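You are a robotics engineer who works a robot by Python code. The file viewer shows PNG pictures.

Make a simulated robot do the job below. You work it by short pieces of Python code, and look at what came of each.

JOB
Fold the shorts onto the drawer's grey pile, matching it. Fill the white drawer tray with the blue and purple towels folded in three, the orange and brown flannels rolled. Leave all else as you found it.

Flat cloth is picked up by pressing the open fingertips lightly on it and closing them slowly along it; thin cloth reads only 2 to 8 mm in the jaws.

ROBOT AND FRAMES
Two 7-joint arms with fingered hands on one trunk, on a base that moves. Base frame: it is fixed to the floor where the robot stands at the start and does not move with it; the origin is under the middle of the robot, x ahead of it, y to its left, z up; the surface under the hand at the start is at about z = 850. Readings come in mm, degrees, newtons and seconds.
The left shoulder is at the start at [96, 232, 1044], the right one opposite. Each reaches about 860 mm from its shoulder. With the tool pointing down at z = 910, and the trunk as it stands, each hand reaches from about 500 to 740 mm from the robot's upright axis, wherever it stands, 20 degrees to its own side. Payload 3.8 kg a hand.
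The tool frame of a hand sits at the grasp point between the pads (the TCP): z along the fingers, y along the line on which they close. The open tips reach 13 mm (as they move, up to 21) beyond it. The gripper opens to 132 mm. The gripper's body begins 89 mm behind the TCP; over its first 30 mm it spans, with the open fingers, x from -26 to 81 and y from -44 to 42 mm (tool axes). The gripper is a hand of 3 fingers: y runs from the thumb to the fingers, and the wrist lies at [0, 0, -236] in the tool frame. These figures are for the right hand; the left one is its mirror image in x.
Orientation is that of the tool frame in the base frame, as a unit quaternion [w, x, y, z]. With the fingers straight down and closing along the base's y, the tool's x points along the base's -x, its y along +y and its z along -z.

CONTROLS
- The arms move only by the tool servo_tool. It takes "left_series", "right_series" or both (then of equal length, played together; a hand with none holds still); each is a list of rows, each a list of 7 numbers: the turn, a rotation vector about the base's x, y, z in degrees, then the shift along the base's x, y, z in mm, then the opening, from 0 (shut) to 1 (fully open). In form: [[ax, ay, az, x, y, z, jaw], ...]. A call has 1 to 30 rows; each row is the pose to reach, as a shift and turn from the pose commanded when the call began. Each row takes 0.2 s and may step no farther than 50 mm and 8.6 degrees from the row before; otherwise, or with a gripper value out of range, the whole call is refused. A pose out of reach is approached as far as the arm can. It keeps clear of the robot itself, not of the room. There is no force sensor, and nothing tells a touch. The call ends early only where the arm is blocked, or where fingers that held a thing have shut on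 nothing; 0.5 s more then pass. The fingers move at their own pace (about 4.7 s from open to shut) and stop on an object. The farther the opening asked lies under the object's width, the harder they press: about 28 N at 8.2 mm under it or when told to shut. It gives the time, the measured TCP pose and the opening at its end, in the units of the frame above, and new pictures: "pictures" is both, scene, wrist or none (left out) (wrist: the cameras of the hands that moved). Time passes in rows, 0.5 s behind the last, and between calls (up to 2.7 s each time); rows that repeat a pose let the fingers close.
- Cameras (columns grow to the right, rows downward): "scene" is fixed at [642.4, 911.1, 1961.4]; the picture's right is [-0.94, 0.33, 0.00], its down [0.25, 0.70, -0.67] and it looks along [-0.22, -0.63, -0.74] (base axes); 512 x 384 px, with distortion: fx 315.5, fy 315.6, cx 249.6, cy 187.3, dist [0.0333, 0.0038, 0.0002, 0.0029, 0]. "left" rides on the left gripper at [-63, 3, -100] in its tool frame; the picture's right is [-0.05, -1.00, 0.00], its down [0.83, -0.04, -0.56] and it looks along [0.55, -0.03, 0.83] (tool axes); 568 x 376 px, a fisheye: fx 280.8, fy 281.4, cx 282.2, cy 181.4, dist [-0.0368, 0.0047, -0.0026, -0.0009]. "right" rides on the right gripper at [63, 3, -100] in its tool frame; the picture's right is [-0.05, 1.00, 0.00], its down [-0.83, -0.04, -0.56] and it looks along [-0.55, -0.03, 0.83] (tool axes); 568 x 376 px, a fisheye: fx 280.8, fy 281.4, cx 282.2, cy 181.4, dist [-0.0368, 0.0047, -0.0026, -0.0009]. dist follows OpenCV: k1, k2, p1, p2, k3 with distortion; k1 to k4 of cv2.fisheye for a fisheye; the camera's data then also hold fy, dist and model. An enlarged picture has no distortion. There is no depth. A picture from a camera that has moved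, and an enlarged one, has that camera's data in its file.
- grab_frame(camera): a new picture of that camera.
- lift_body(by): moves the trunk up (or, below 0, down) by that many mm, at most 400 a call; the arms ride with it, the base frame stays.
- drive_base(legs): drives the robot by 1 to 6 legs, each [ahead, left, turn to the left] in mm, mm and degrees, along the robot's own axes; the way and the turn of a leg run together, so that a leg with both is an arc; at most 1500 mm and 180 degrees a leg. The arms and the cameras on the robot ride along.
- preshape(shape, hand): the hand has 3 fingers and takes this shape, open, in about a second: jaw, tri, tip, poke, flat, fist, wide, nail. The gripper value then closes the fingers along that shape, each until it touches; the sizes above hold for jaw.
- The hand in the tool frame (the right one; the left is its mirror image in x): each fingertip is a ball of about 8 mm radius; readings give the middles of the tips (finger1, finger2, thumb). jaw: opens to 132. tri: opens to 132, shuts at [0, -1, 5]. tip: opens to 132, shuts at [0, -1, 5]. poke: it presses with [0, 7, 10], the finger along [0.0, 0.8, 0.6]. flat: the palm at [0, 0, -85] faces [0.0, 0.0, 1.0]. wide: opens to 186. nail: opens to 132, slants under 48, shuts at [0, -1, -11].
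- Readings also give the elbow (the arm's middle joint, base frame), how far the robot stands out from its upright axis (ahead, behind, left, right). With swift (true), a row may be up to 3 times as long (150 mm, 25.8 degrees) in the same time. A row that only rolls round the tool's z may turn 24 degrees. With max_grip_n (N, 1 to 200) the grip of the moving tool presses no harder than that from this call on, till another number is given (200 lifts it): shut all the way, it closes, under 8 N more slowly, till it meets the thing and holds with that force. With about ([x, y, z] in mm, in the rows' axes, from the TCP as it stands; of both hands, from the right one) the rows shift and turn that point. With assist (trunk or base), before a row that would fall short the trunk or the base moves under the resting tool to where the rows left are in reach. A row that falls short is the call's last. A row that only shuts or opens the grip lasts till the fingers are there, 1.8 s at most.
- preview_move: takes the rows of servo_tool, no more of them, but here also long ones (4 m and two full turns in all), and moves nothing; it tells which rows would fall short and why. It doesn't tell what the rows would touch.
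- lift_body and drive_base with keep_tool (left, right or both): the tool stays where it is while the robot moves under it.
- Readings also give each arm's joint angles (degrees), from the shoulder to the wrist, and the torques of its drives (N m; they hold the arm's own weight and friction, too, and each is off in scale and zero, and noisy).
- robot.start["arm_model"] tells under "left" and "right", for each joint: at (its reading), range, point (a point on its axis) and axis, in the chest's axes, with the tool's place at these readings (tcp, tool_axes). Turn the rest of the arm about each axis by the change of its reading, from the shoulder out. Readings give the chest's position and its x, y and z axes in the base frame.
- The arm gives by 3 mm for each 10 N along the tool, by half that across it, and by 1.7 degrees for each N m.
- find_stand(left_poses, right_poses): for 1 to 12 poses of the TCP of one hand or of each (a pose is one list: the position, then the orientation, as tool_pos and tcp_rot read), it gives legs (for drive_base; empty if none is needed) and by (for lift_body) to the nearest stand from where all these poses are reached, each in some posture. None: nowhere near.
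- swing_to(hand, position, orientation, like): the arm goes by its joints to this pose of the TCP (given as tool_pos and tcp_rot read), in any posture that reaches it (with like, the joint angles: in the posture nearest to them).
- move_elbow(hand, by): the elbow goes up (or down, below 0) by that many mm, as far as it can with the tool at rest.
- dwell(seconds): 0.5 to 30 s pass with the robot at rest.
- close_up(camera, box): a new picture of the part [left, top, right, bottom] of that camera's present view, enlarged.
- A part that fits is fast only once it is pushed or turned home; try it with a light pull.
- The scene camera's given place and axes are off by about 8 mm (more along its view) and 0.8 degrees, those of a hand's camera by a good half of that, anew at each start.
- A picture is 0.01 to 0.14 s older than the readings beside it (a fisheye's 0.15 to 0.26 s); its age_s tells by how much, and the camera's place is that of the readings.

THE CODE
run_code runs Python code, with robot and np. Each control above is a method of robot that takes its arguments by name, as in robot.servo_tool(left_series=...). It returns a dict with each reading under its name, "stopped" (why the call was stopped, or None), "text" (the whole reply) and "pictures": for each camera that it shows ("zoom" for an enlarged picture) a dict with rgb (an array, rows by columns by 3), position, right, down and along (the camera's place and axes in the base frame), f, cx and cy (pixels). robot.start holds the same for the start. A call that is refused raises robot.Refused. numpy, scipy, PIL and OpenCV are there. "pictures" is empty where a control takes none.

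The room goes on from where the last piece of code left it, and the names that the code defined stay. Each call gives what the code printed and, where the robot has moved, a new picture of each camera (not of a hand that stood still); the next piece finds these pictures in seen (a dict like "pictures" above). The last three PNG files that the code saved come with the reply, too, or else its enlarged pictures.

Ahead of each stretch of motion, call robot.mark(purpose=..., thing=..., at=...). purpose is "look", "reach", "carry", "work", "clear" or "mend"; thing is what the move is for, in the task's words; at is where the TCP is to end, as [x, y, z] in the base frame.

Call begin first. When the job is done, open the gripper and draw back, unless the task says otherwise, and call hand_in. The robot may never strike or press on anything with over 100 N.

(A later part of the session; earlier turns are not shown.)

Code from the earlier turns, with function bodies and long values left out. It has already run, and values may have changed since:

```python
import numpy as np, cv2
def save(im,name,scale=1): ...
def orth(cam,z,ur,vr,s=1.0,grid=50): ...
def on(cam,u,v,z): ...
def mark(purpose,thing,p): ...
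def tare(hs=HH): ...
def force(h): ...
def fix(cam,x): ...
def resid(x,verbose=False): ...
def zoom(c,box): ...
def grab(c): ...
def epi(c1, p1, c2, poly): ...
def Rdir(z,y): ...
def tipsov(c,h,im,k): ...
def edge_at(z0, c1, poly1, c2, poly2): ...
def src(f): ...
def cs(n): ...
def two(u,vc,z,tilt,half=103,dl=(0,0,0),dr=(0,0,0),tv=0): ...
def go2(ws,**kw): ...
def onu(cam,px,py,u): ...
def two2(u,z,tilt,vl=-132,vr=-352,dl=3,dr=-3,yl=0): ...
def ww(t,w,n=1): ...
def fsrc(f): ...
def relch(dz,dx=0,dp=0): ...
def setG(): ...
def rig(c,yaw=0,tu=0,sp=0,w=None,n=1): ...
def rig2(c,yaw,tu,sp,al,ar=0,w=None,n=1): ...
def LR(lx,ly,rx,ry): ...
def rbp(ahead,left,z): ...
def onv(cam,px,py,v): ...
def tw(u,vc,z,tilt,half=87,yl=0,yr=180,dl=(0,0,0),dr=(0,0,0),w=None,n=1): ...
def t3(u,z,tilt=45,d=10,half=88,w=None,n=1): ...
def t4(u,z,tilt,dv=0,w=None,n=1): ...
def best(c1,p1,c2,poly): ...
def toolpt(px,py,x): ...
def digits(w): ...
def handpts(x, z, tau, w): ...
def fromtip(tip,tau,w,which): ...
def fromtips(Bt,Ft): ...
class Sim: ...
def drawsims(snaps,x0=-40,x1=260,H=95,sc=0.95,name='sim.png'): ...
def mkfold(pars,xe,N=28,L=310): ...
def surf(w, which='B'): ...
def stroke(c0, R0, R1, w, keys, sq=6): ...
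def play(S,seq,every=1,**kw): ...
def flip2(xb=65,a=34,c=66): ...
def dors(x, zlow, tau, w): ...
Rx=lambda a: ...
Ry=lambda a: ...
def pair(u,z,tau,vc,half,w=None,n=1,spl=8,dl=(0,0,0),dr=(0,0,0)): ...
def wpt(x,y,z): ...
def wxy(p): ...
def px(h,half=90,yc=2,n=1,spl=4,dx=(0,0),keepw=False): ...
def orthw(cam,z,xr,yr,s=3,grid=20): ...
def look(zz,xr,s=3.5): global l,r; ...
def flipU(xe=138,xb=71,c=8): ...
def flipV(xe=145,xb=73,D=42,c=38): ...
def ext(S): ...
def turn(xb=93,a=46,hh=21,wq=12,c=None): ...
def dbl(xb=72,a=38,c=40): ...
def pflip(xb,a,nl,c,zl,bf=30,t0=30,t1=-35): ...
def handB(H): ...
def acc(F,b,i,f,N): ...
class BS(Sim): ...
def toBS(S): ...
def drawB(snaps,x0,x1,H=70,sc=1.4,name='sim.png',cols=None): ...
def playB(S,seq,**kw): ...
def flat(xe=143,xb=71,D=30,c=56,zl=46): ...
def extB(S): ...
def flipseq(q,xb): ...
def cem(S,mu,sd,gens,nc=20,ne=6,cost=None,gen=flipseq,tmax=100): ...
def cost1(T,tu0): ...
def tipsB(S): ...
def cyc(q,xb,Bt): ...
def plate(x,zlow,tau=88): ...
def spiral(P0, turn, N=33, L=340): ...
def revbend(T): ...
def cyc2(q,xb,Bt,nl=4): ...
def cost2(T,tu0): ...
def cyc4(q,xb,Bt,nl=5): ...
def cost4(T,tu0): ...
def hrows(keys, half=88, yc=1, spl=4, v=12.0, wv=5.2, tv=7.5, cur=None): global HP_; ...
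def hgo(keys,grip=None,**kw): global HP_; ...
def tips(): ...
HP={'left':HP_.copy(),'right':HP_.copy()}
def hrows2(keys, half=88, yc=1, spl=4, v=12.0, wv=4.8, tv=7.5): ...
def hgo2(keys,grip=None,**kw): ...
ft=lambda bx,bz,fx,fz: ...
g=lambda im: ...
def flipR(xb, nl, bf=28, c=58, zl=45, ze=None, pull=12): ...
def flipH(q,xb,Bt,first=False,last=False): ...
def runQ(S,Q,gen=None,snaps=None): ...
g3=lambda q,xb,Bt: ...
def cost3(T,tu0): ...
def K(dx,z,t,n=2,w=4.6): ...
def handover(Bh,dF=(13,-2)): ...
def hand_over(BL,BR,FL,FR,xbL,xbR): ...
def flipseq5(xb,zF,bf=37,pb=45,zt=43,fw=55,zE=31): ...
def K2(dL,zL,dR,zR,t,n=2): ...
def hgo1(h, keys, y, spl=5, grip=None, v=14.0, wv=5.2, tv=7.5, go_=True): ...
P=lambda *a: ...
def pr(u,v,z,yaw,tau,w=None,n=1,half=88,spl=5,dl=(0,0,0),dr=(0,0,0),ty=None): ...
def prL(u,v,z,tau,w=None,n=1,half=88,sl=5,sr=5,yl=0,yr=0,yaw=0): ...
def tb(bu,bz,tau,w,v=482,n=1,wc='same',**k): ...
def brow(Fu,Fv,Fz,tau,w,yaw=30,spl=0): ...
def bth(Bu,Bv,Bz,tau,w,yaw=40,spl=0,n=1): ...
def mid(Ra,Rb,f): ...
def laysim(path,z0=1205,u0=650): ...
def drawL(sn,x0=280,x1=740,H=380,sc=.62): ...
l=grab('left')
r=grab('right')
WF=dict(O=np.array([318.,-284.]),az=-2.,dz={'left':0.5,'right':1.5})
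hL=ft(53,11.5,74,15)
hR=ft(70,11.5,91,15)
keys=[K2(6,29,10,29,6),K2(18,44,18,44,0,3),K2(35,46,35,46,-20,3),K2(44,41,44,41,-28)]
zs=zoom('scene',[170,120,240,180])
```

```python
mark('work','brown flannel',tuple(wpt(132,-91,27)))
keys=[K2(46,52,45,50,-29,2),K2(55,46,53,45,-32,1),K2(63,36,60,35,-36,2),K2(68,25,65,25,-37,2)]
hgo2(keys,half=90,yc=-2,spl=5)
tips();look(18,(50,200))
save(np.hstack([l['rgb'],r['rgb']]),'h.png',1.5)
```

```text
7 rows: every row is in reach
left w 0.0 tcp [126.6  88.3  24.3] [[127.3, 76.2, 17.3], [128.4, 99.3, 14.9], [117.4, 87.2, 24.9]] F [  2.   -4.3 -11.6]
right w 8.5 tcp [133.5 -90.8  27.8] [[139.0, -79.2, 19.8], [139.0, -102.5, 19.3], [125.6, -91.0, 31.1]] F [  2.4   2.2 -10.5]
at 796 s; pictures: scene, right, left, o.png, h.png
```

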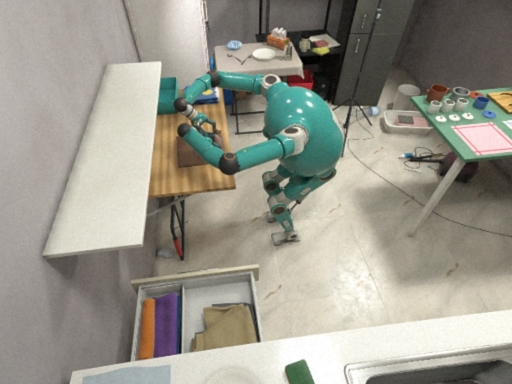

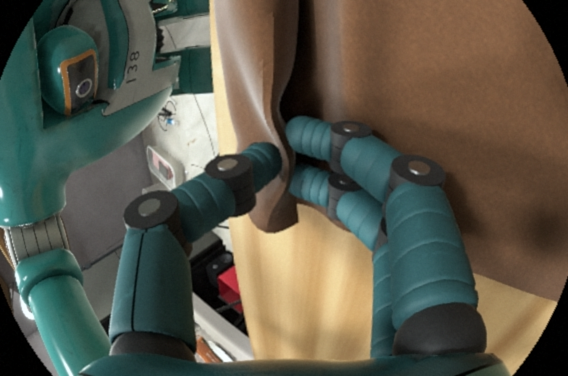

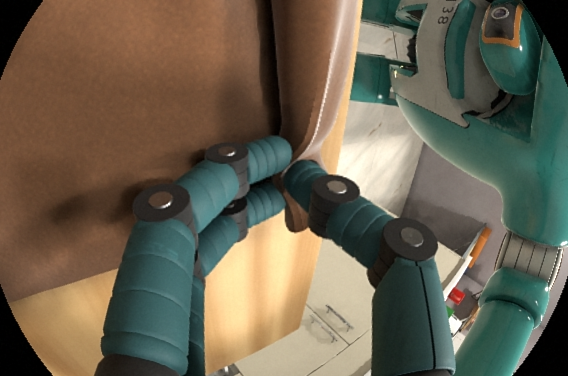

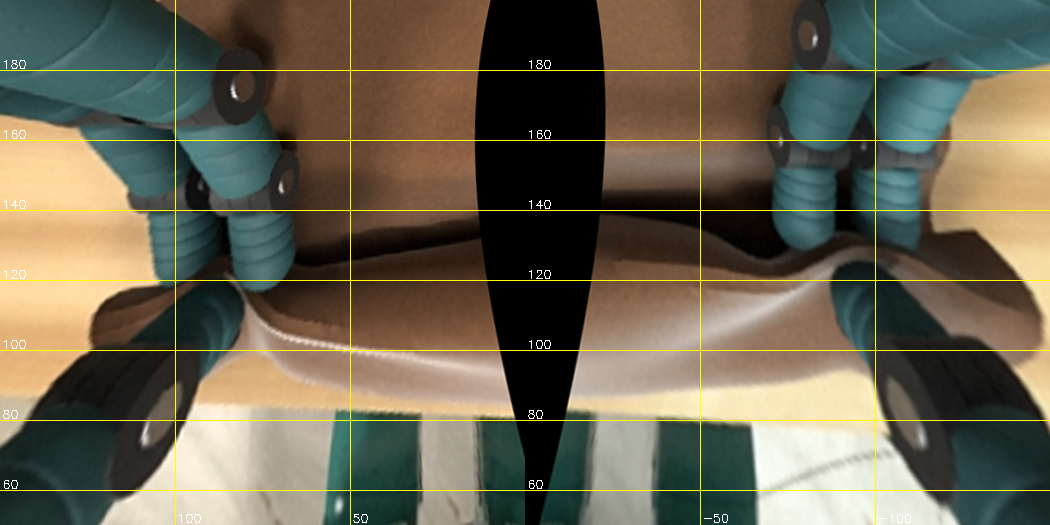

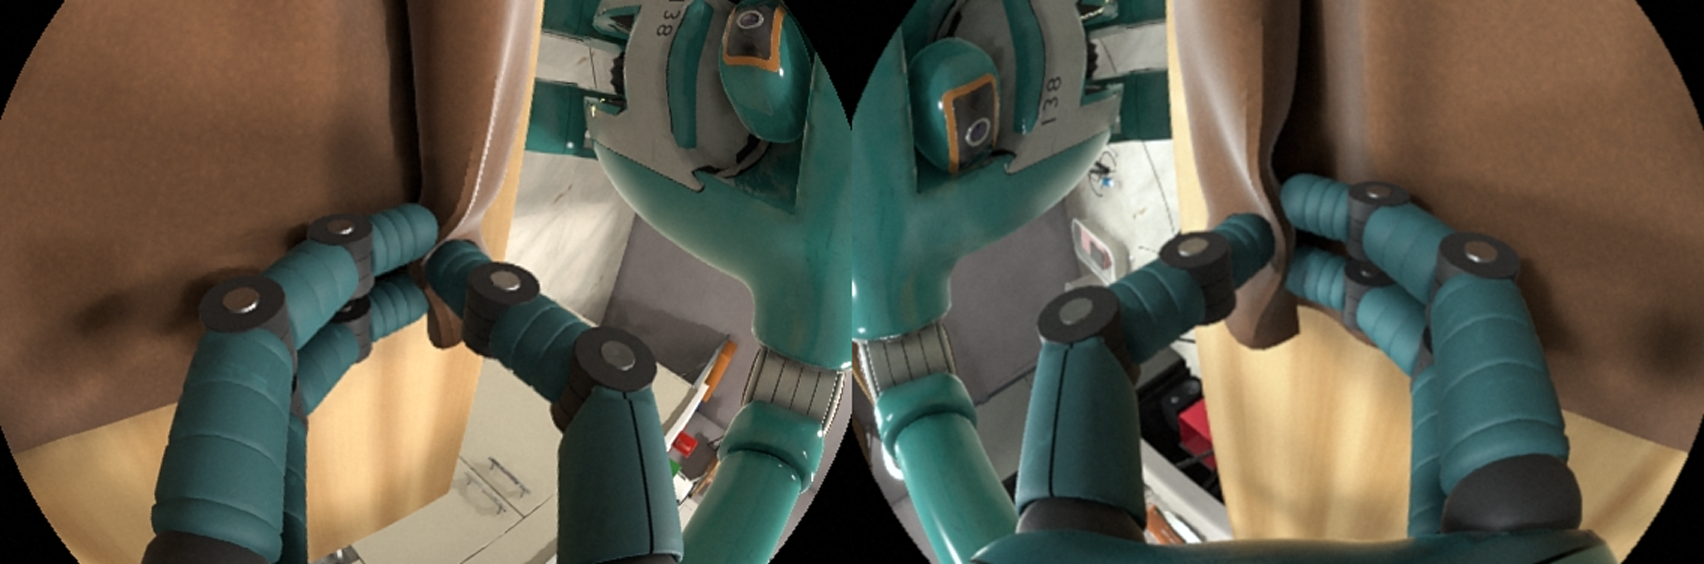

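```python
zl=zoom('left',[230,0,400,170]);zr=zoom('right',[180,0,350,170])
save(np.hstack([zl['rgb'],zr['rgb']]),'h.png',1.4)
zs=zoom('scene',[200,125,240,170]);save(zs['rgb'],'z.png',2)
zl=zoom('left',[250,160,340,250]);zr=zoom('right',[230,160,320,250])
save(np.hstack([zl['rgb'],zr['rgb']]),'l.png',1)
```

```text
at 796 s; pictures: h.png, z.png, l.png
```

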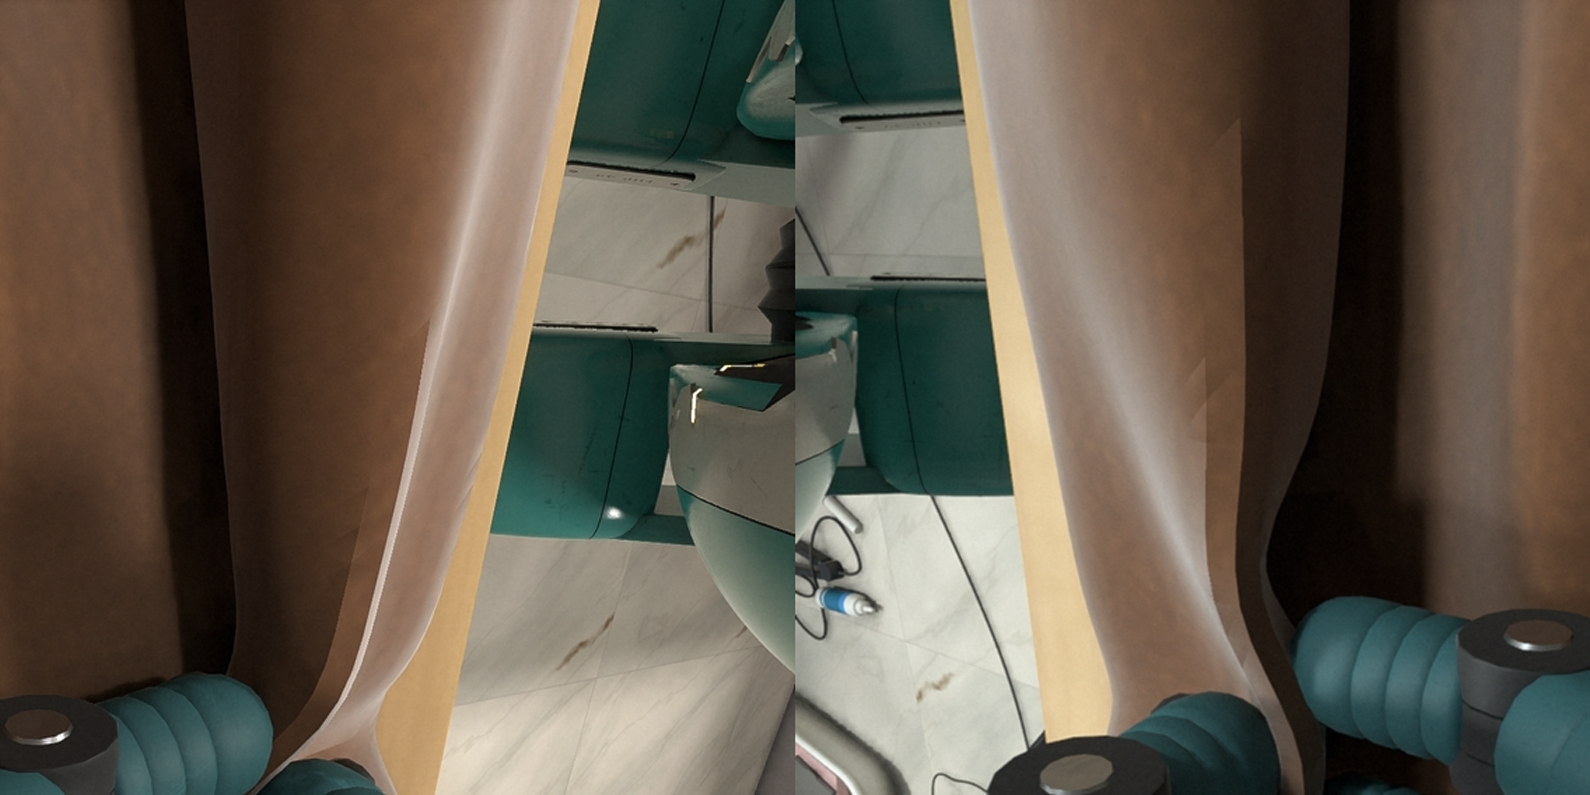

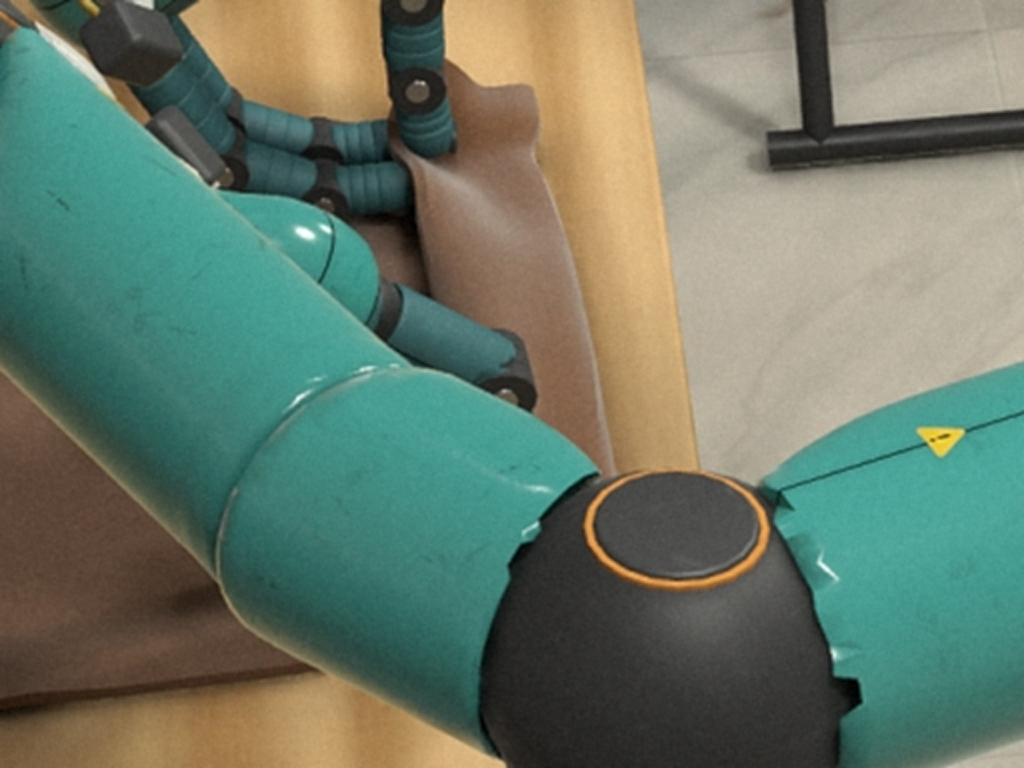

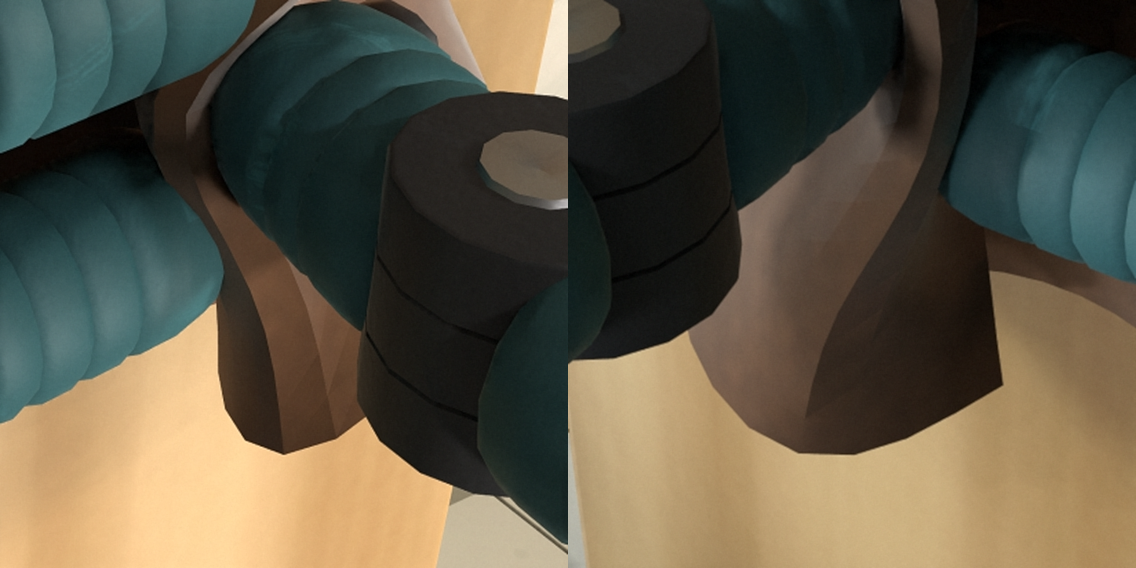

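```python
mark('work','brown flannel',tuple(wpt(148,-91,27)))
keys=[K2(76,25,73,25,-37,1),K2(86,24,82,24,-38,2)]
hgo2(keys,half=91,yc=-2,spl=5)
tips();look(18,(70,220))
zl=zoom('left',[230,0,400,170]);zr=zoom('right',[180,0,350,170])
save(np.hstack([zl['rgb'],zr['rgb']]),'h.png',1.4)
```

```text
3 rows: every row is in reach
left w 0.0 tcp [144.1  88.8  23.4] [[144.6, 76.7, 16.4], [145.7, 99.8, 13.9], [134.9, 87.7, 24.2]] F [  0.9  -2.3 -11.5]
right w 8.5 tcp [149.9 -92.   26.8] [[155.3, -80.3, 18.8], [153.8, -103.4, 19.2], [142.0, -92.2, 30.2]] F [  2.1   2.7 -11.2]
at 797 s; pictures: scene, right, left, o.png, h.png
```

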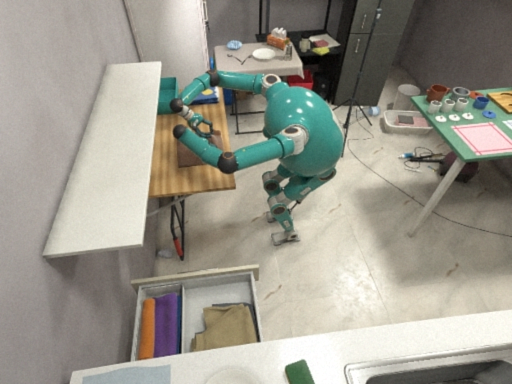

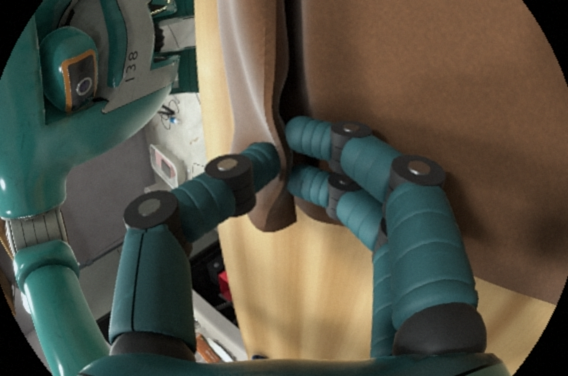

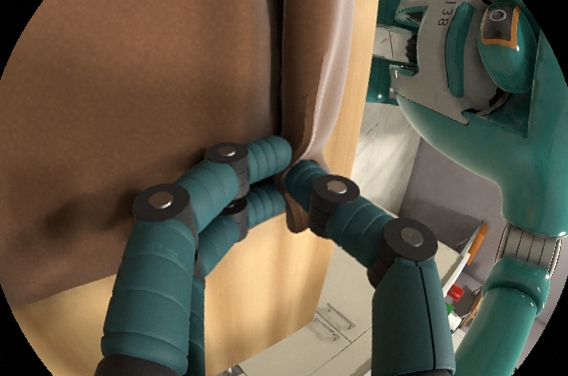

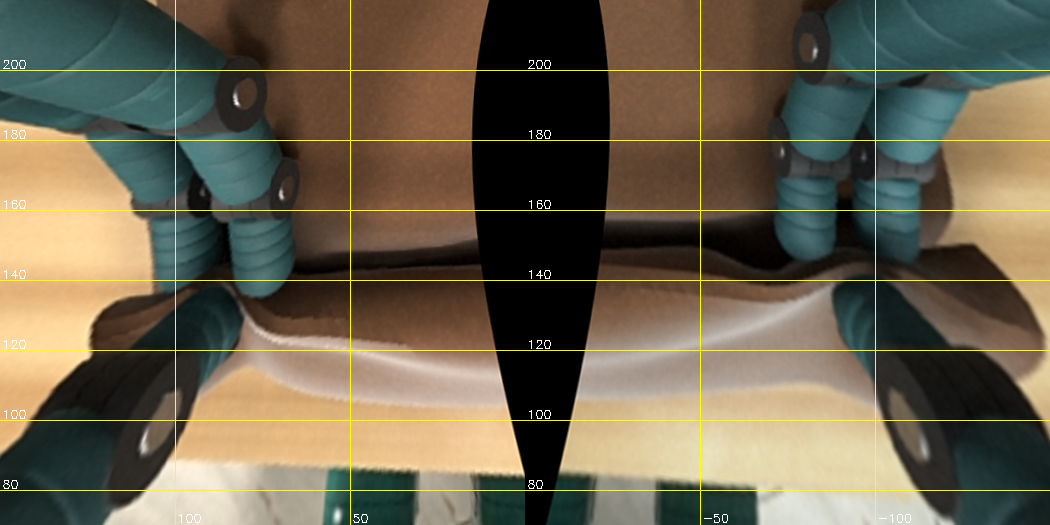

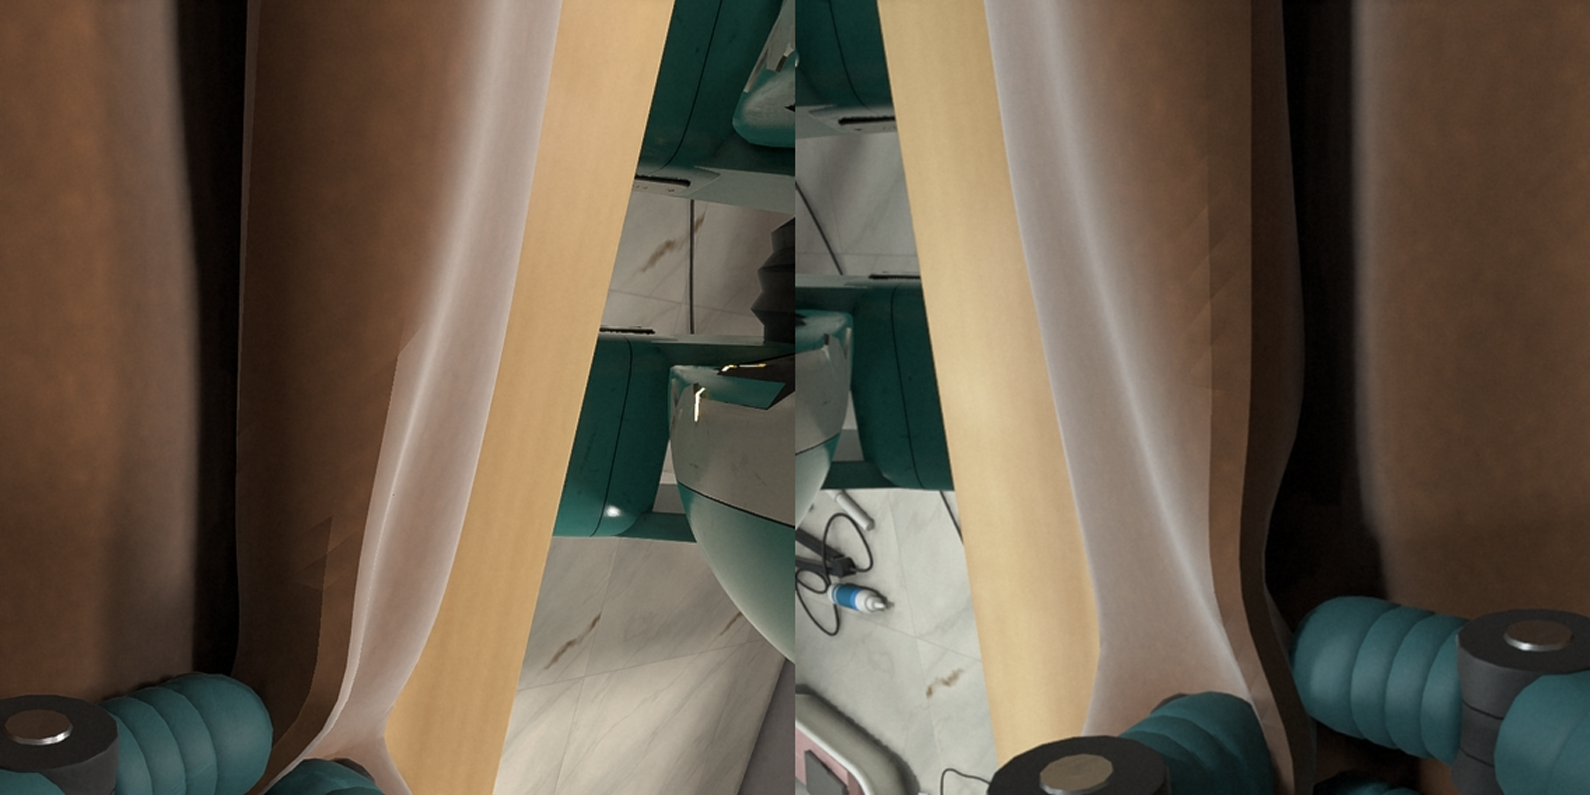

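```python
import time
for f in [hgo2,hgo1,ft,fromtip,hand_over,tips,look,K,K2,px,wpt,wxy]:
    try:
        print(fsrc(f))
    except Exception as e:
        print(f,e)
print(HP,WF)
tips()
```

```text
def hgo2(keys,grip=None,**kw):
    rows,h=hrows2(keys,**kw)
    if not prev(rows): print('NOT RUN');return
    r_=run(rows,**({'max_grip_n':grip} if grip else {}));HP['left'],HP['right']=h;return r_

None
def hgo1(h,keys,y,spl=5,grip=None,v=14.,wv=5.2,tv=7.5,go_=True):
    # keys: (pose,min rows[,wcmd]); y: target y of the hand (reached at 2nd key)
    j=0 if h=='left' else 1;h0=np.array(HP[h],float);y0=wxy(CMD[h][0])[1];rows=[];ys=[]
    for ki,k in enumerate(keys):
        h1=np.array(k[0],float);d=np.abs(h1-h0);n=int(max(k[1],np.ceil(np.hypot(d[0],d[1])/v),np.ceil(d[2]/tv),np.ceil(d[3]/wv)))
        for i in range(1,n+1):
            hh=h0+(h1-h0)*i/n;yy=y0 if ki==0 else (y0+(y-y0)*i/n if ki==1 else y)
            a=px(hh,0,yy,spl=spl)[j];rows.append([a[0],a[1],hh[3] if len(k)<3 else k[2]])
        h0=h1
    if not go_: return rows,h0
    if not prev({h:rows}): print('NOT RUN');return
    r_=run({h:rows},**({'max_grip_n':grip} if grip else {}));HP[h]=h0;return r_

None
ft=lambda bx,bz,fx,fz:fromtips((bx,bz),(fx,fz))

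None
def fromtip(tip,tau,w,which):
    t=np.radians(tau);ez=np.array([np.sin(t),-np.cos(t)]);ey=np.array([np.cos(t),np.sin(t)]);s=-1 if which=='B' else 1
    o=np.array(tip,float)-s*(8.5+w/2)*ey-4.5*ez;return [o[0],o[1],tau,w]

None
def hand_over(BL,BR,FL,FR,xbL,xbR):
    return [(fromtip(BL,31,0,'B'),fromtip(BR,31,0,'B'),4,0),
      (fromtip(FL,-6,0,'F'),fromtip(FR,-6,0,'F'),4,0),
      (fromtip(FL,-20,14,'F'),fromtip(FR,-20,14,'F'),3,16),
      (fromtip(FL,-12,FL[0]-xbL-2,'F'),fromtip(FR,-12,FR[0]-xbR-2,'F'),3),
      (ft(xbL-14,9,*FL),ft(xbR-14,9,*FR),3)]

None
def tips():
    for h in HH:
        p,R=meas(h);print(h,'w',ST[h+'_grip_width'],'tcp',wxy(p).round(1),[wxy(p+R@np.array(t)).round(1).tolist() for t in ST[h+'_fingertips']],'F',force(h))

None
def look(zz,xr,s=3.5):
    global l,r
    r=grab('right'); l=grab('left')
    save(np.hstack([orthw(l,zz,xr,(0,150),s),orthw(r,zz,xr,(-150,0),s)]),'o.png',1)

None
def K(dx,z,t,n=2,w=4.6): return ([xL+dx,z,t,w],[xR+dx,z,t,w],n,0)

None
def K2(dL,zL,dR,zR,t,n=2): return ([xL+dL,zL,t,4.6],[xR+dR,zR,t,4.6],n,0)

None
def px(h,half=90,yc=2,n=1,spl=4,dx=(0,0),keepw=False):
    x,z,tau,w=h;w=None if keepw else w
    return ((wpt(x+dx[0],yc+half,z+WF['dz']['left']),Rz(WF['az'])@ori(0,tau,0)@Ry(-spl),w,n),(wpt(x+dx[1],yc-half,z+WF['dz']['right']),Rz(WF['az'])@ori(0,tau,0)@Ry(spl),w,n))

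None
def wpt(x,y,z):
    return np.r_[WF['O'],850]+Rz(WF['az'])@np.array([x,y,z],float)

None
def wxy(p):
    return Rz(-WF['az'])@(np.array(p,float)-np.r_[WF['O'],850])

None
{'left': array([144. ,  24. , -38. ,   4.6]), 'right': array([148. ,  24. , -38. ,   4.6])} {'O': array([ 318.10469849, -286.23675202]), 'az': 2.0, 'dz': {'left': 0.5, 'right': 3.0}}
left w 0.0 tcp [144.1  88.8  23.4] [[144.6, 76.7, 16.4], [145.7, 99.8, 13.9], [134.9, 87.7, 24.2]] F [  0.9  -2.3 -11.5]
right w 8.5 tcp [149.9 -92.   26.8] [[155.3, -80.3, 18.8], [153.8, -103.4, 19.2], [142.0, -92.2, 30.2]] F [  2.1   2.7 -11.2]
at 797 s; pictures: none, as the robot has not moved
```

```python
z=zoom('scene',[170,120,240,180]);save(z['rgb'],'a.png',1)
l=grab('left');r=grab('right')
save(np.hstack([l['rgb'],r['rgb']]),'b.png',1.5)
look(18,(50,350),3.0)
for f in [hrows2,fromtips,force,tare,orthw]:
    try: print(fsrc(f))
    except Exception as e: print(e)
```

```text
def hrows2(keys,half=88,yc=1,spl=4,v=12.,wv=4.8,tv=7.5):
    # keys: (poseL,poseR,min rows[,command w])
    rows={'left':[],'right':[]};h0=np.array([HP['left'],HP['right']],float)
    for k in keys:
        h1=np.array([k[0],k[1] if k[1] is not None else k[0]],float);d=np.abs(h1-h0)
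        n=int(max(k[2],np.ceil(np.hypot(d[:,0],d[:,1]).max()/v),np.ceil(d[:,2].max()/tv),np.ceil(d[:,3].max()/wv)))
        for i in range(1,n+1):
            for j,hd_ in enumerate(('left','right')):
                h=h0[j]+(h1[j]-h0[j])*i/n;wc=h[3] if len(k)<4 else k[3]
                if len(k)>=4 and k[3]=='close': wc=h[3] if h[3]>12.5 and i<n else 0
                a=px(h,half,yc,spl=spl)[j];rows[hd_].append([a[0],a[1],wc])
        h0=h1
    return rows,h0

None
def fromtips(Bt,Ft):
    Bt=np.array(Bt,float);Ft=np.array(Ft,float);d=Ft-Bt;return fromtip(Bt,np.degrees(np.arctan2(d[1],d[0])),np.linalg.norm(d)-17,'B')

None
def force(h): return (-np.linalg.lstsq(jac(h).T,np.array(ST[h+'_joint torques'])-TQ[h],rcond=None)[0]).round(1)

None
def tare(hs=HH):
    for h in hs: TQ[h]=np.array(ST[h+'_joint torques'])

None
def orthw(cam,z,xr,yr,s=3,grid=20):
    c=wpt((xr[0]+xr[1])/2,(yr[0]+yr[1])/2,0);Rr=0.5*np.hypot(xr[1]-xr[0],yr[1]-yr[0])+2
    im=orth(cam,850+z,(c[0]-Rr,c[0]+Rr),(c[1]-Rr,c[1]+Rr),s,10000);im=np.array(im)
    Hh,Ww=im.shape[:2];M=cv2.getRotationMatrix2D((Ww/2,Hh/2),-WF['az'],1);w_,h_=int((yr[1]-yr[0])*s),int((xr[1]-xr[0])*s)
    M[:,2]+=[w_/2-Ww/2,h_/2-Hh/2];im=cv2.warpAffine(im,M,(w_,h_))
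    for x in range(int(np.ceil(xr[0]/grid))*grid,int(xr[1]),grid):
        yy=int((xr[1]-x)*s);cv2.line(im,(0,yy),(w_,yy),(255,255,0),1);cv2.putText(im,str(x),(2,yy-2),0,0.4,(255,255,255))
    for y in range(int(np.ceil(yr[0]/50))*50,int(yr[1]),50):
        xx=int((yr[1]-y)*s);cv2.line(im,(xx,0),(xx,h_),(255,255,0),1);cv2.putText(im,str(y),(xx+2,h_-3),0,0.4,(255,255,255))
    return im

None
at 797 s; pictures: a.png, b.png, o.png
```

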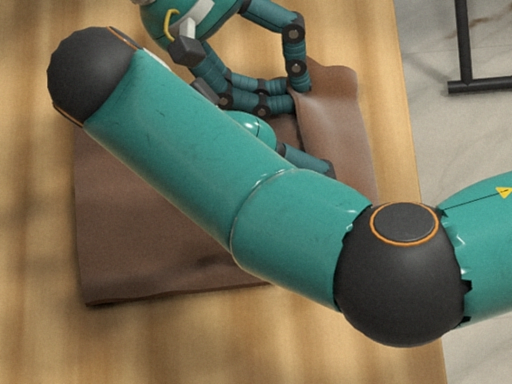

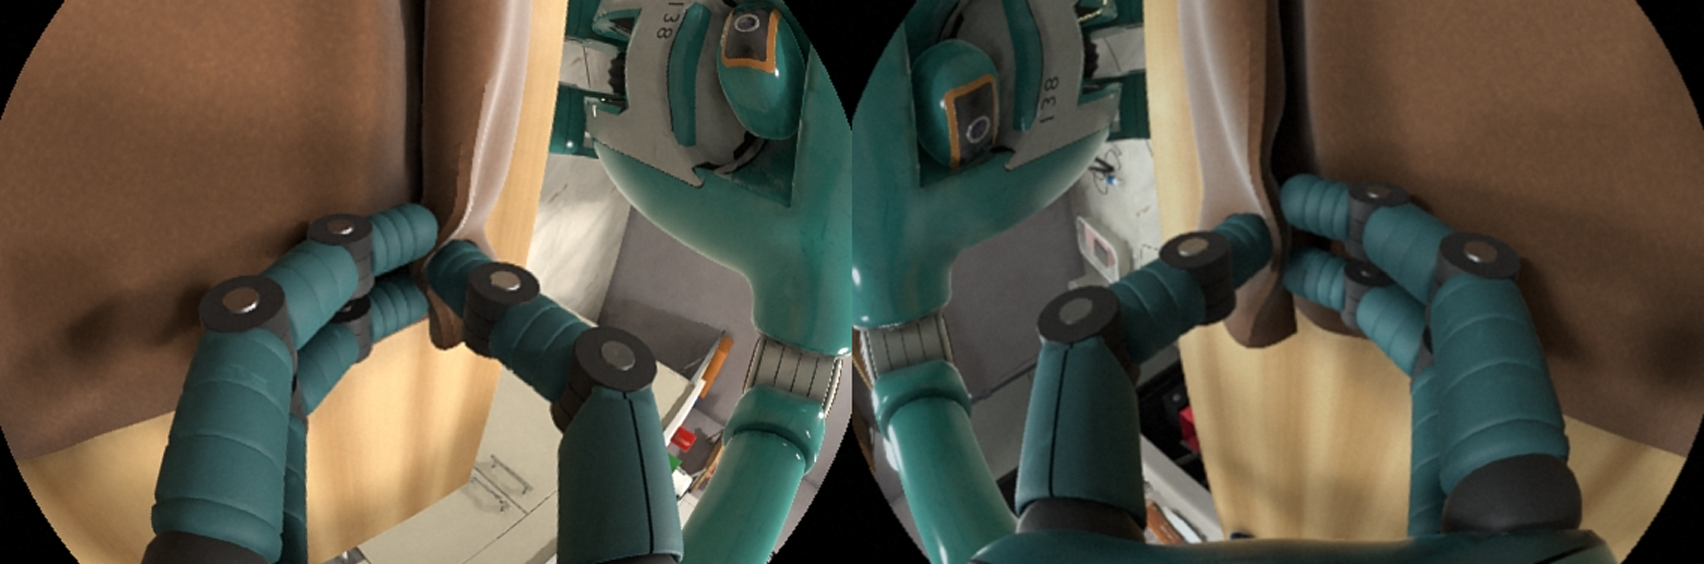

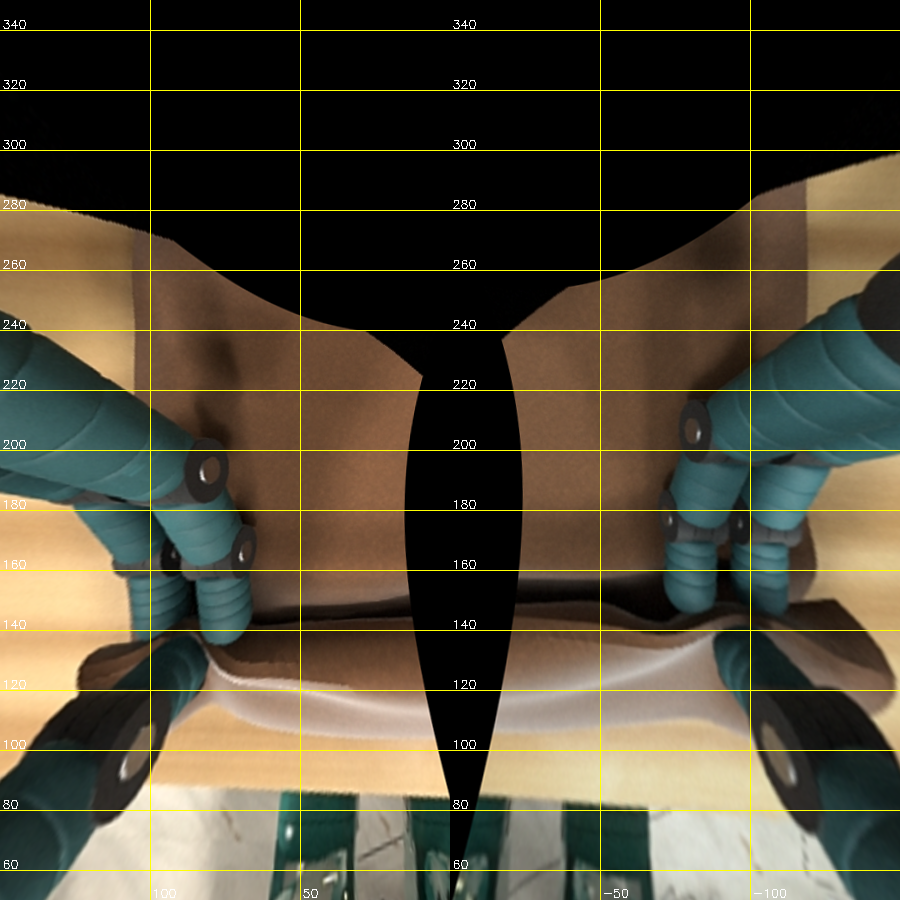

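```python
a=zoom('left',[255,140,355,240])['rgb'];b=zoom('right',[225,140,325,240])['rgb']
save(np.hstack([a,b]),'a.png',1.4)
a=zoom('left',[240,0,380,140])['rgb'];b=zoom('right',[190,0,330,140])['rgb']
save(np.hstack([a,b]),'b.png',1.4)
z=zoom('scene',[200,122,230,152]);save(z['rgb'],'c.png',1.3)
```

```text
at 797 s; pictures: a.png, b.png, c.png
```

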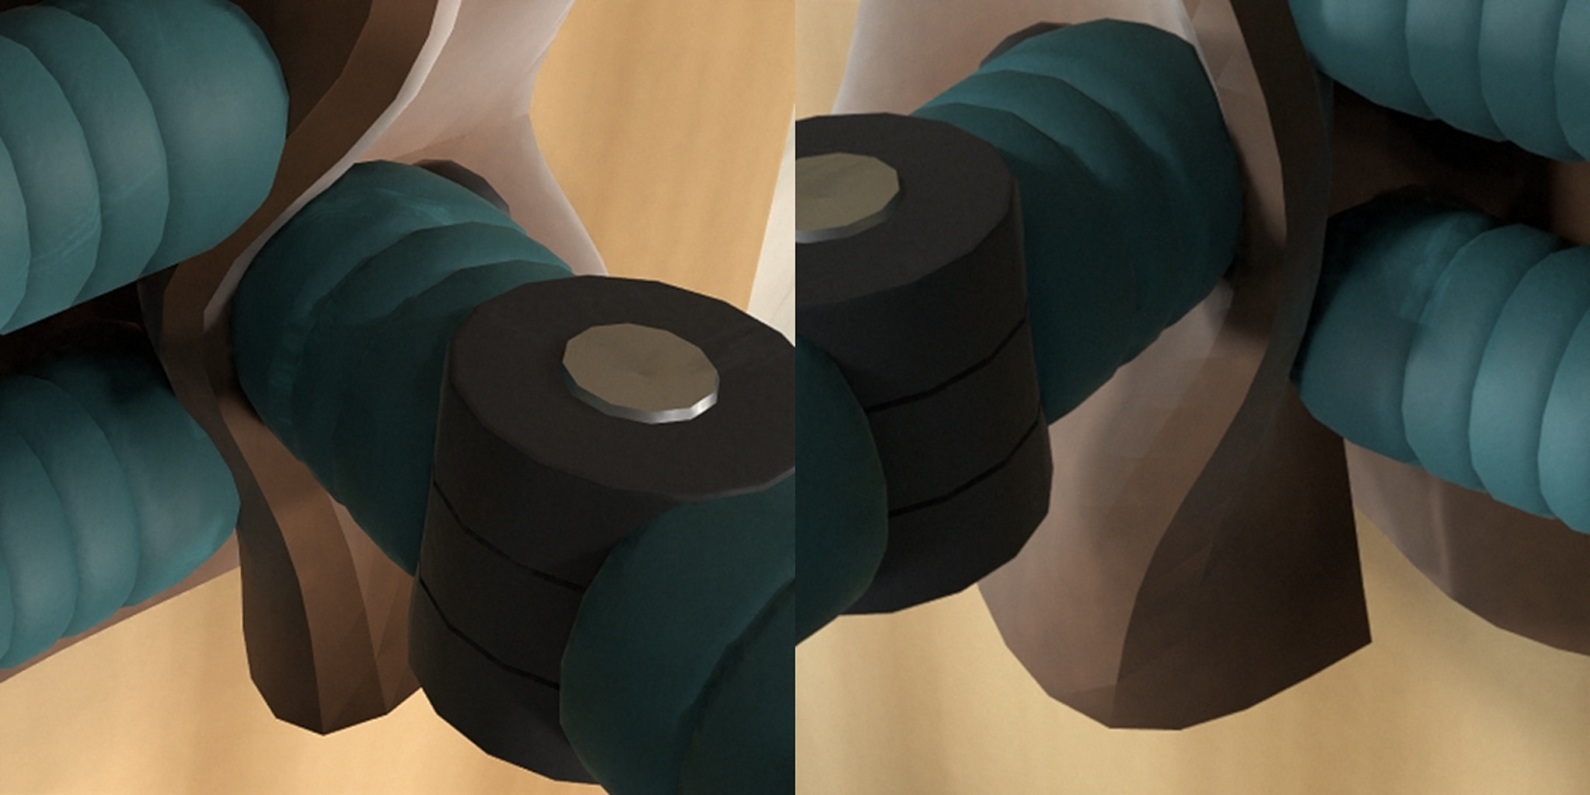

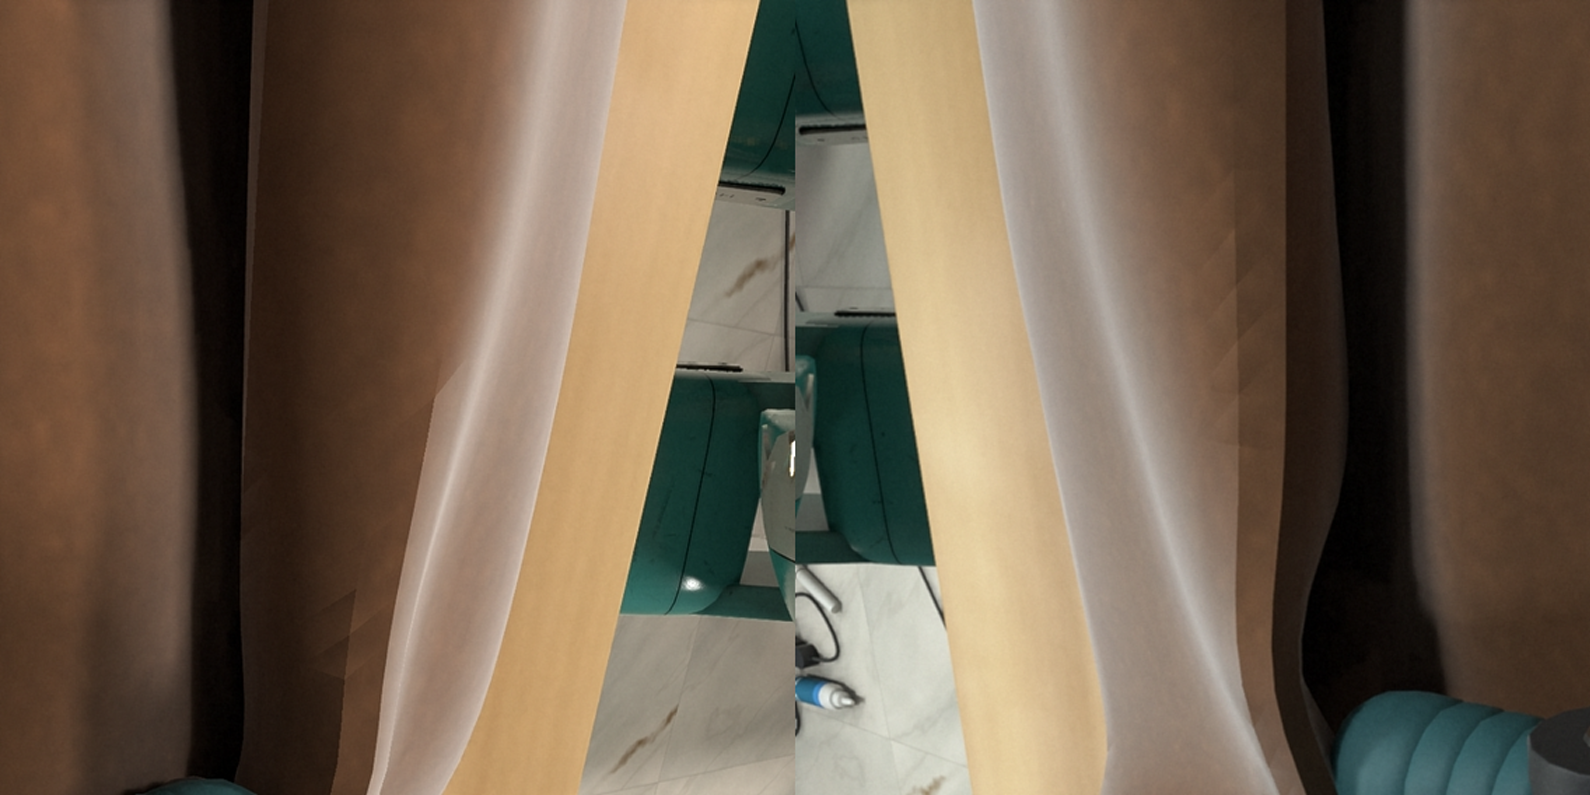

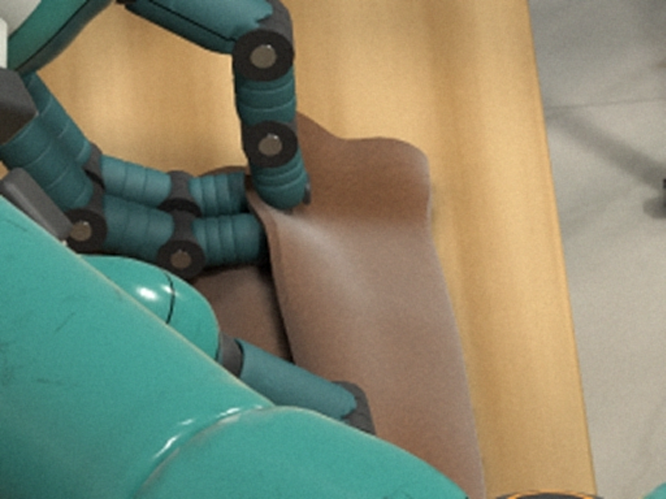

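```python
import inspect
for n in ['BS','spiral','playB','ext']:
    try: print(fsrc(globals()[n]))
    except Exception as e: print(n,e)
try: print(fsrc(cs))
except Exception as e: print(e)
try: print(fsrc(fsrc))
except Exception as e: print(e)
```

```text
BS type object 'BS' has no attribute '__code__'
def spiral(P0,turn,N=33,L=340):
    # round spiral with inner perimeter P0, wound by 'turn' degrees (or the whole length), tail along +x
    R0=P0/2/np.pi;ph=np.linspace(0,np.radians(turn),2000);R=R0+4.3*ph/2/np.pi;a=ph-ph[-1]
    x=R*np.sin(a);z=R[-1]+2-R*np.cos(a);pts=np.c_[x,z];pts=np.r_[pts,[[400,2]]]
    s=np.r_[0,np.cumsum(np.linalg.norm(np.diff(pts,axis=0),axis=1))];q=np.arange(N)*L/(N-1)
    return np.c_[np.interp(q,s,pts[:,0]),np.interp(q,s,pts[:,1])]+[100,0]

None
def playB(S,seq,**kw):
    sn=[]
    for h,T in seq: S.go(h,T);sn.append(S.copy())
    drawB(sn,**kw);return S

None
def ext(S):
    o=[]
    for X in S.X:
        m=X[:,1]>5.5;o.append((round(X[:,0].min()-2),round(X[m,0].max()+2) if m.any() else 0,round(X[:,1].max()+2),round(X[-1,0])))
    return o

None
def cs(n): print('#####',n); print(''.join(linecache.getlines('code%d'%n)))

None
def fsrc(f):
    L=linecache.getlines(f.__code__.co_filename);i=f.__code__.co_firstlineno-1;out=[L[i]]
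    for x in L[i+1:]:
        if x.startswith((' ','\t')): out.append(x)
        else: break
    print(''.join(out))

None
at 797 s; pictures: none, as the robot has not moved
```

```python
import linecache
zs=zoom('scene',[175,120,235,180])
print(wxy(zs['position']) , zs.keys())
print(fsrc(on));print(fsrc(orth))
save(np.hstack([orthw(zs,z_,(40,360),(-160,160),2.2) for z_ in (2,25)]),'a.png',1)
```

```text
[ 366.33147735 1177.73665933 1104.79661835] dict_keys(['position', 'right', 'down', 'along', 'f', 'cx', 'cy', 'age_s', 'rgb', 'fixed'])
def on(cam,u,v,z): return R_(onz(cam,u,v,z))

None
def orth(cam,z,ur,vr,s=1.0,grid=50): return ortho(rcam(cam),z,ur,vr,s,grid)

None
at 797 s; pictures: a.png
```

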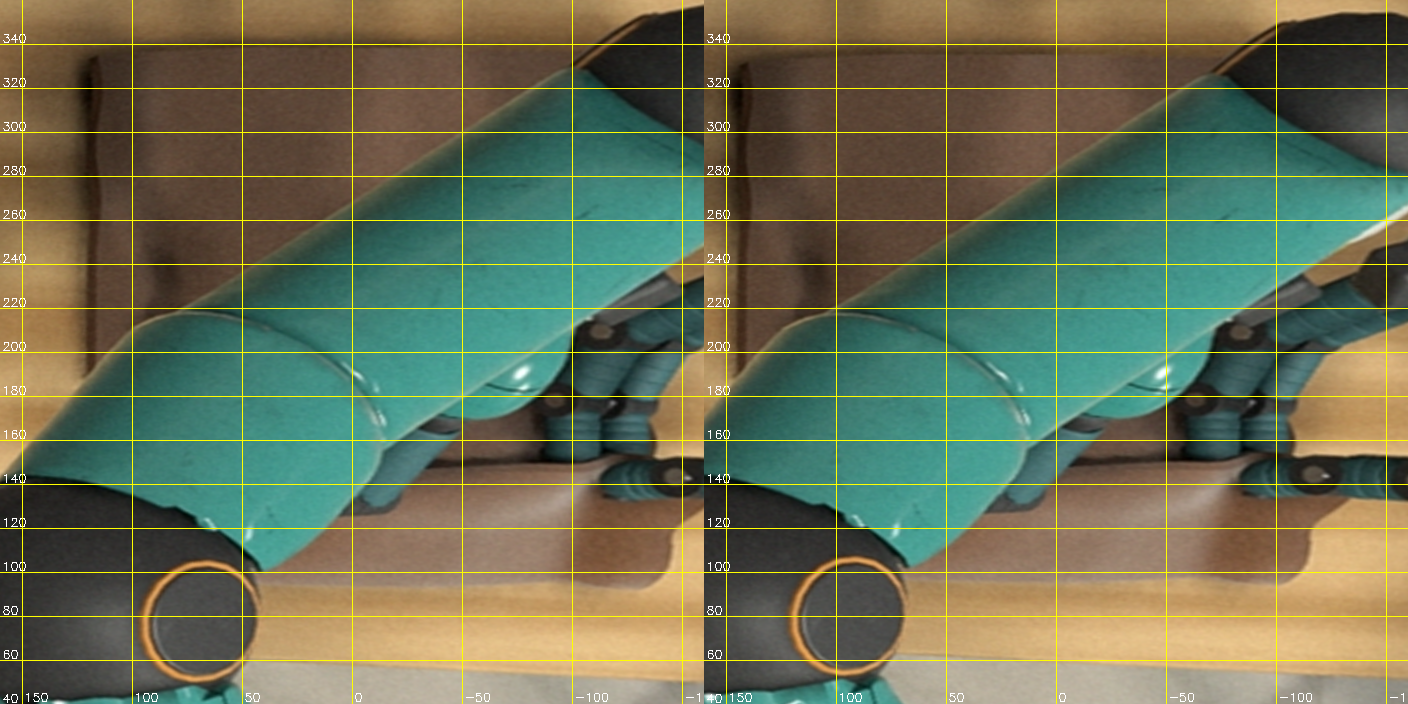

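```python
def poly(pts,N=33,L=334):
    pts=np.array(pts,float);s=np.r_[0,np.cumsum(np.linalg.norm(np.diff(pts,axis=0),axis=1))];q=np.arange(N)*L/(N-1)
    return np.c_[np.interp(q,s,pts[:,0]),np.interp(q,s,pts[:,1])]
PB=[(10.5,.5,.5,1,0,0),(12,.35,.35,1,0,0),(12,.5,.7,1.2,0,0),(13.5,.5,.5,1,0,0),(13,.7,.7,1.2,0,0)]
S0=BS(PB,334,33);S0.X[:]=poly([(143,6.2),(146,16),(145,26),(139,31),(130,28),(120,23),(108,20),(101,16),(99,10),(102,4),(108,2),(400,2)])
S0.H=np.tile(ft(130,40,157,16),(5,1)).astype(float)
S0.go(ft(130,40,157,16),.2)
def seqA(xb=85,xf=122,zf=14.5):
    return [(ft(105,46,156,16),.3),(ft(xb-2,32,156,16),.2),(ft(xb,9,156,zf),.2),(ft(xb+4,9,(156+xf)/2,zf),.3),(ft(xb+6,9,xf,zf),.3),(ft(xb-4,12,xf+14,24),.2),(ft(xb-6,26,xf+14,52),.2),(ft(xb-6,26,xf+14,52),.3)]
t0=time.time();S=playB(S0.copy(),[(ft(130,40,157,16),.05)]+seqA(),x0=50,x1=220,sc=1.6);print(time.time()-t0,ext(S))
```

```text
1.1179273128509521 [(85, 142, 14, 358), (81, 130, 14, 364), (72, 120, 14, 355), (72, 124, 14, 355), (71, 121, 14, 354)]
at 797 s; pictures: sim.png
```

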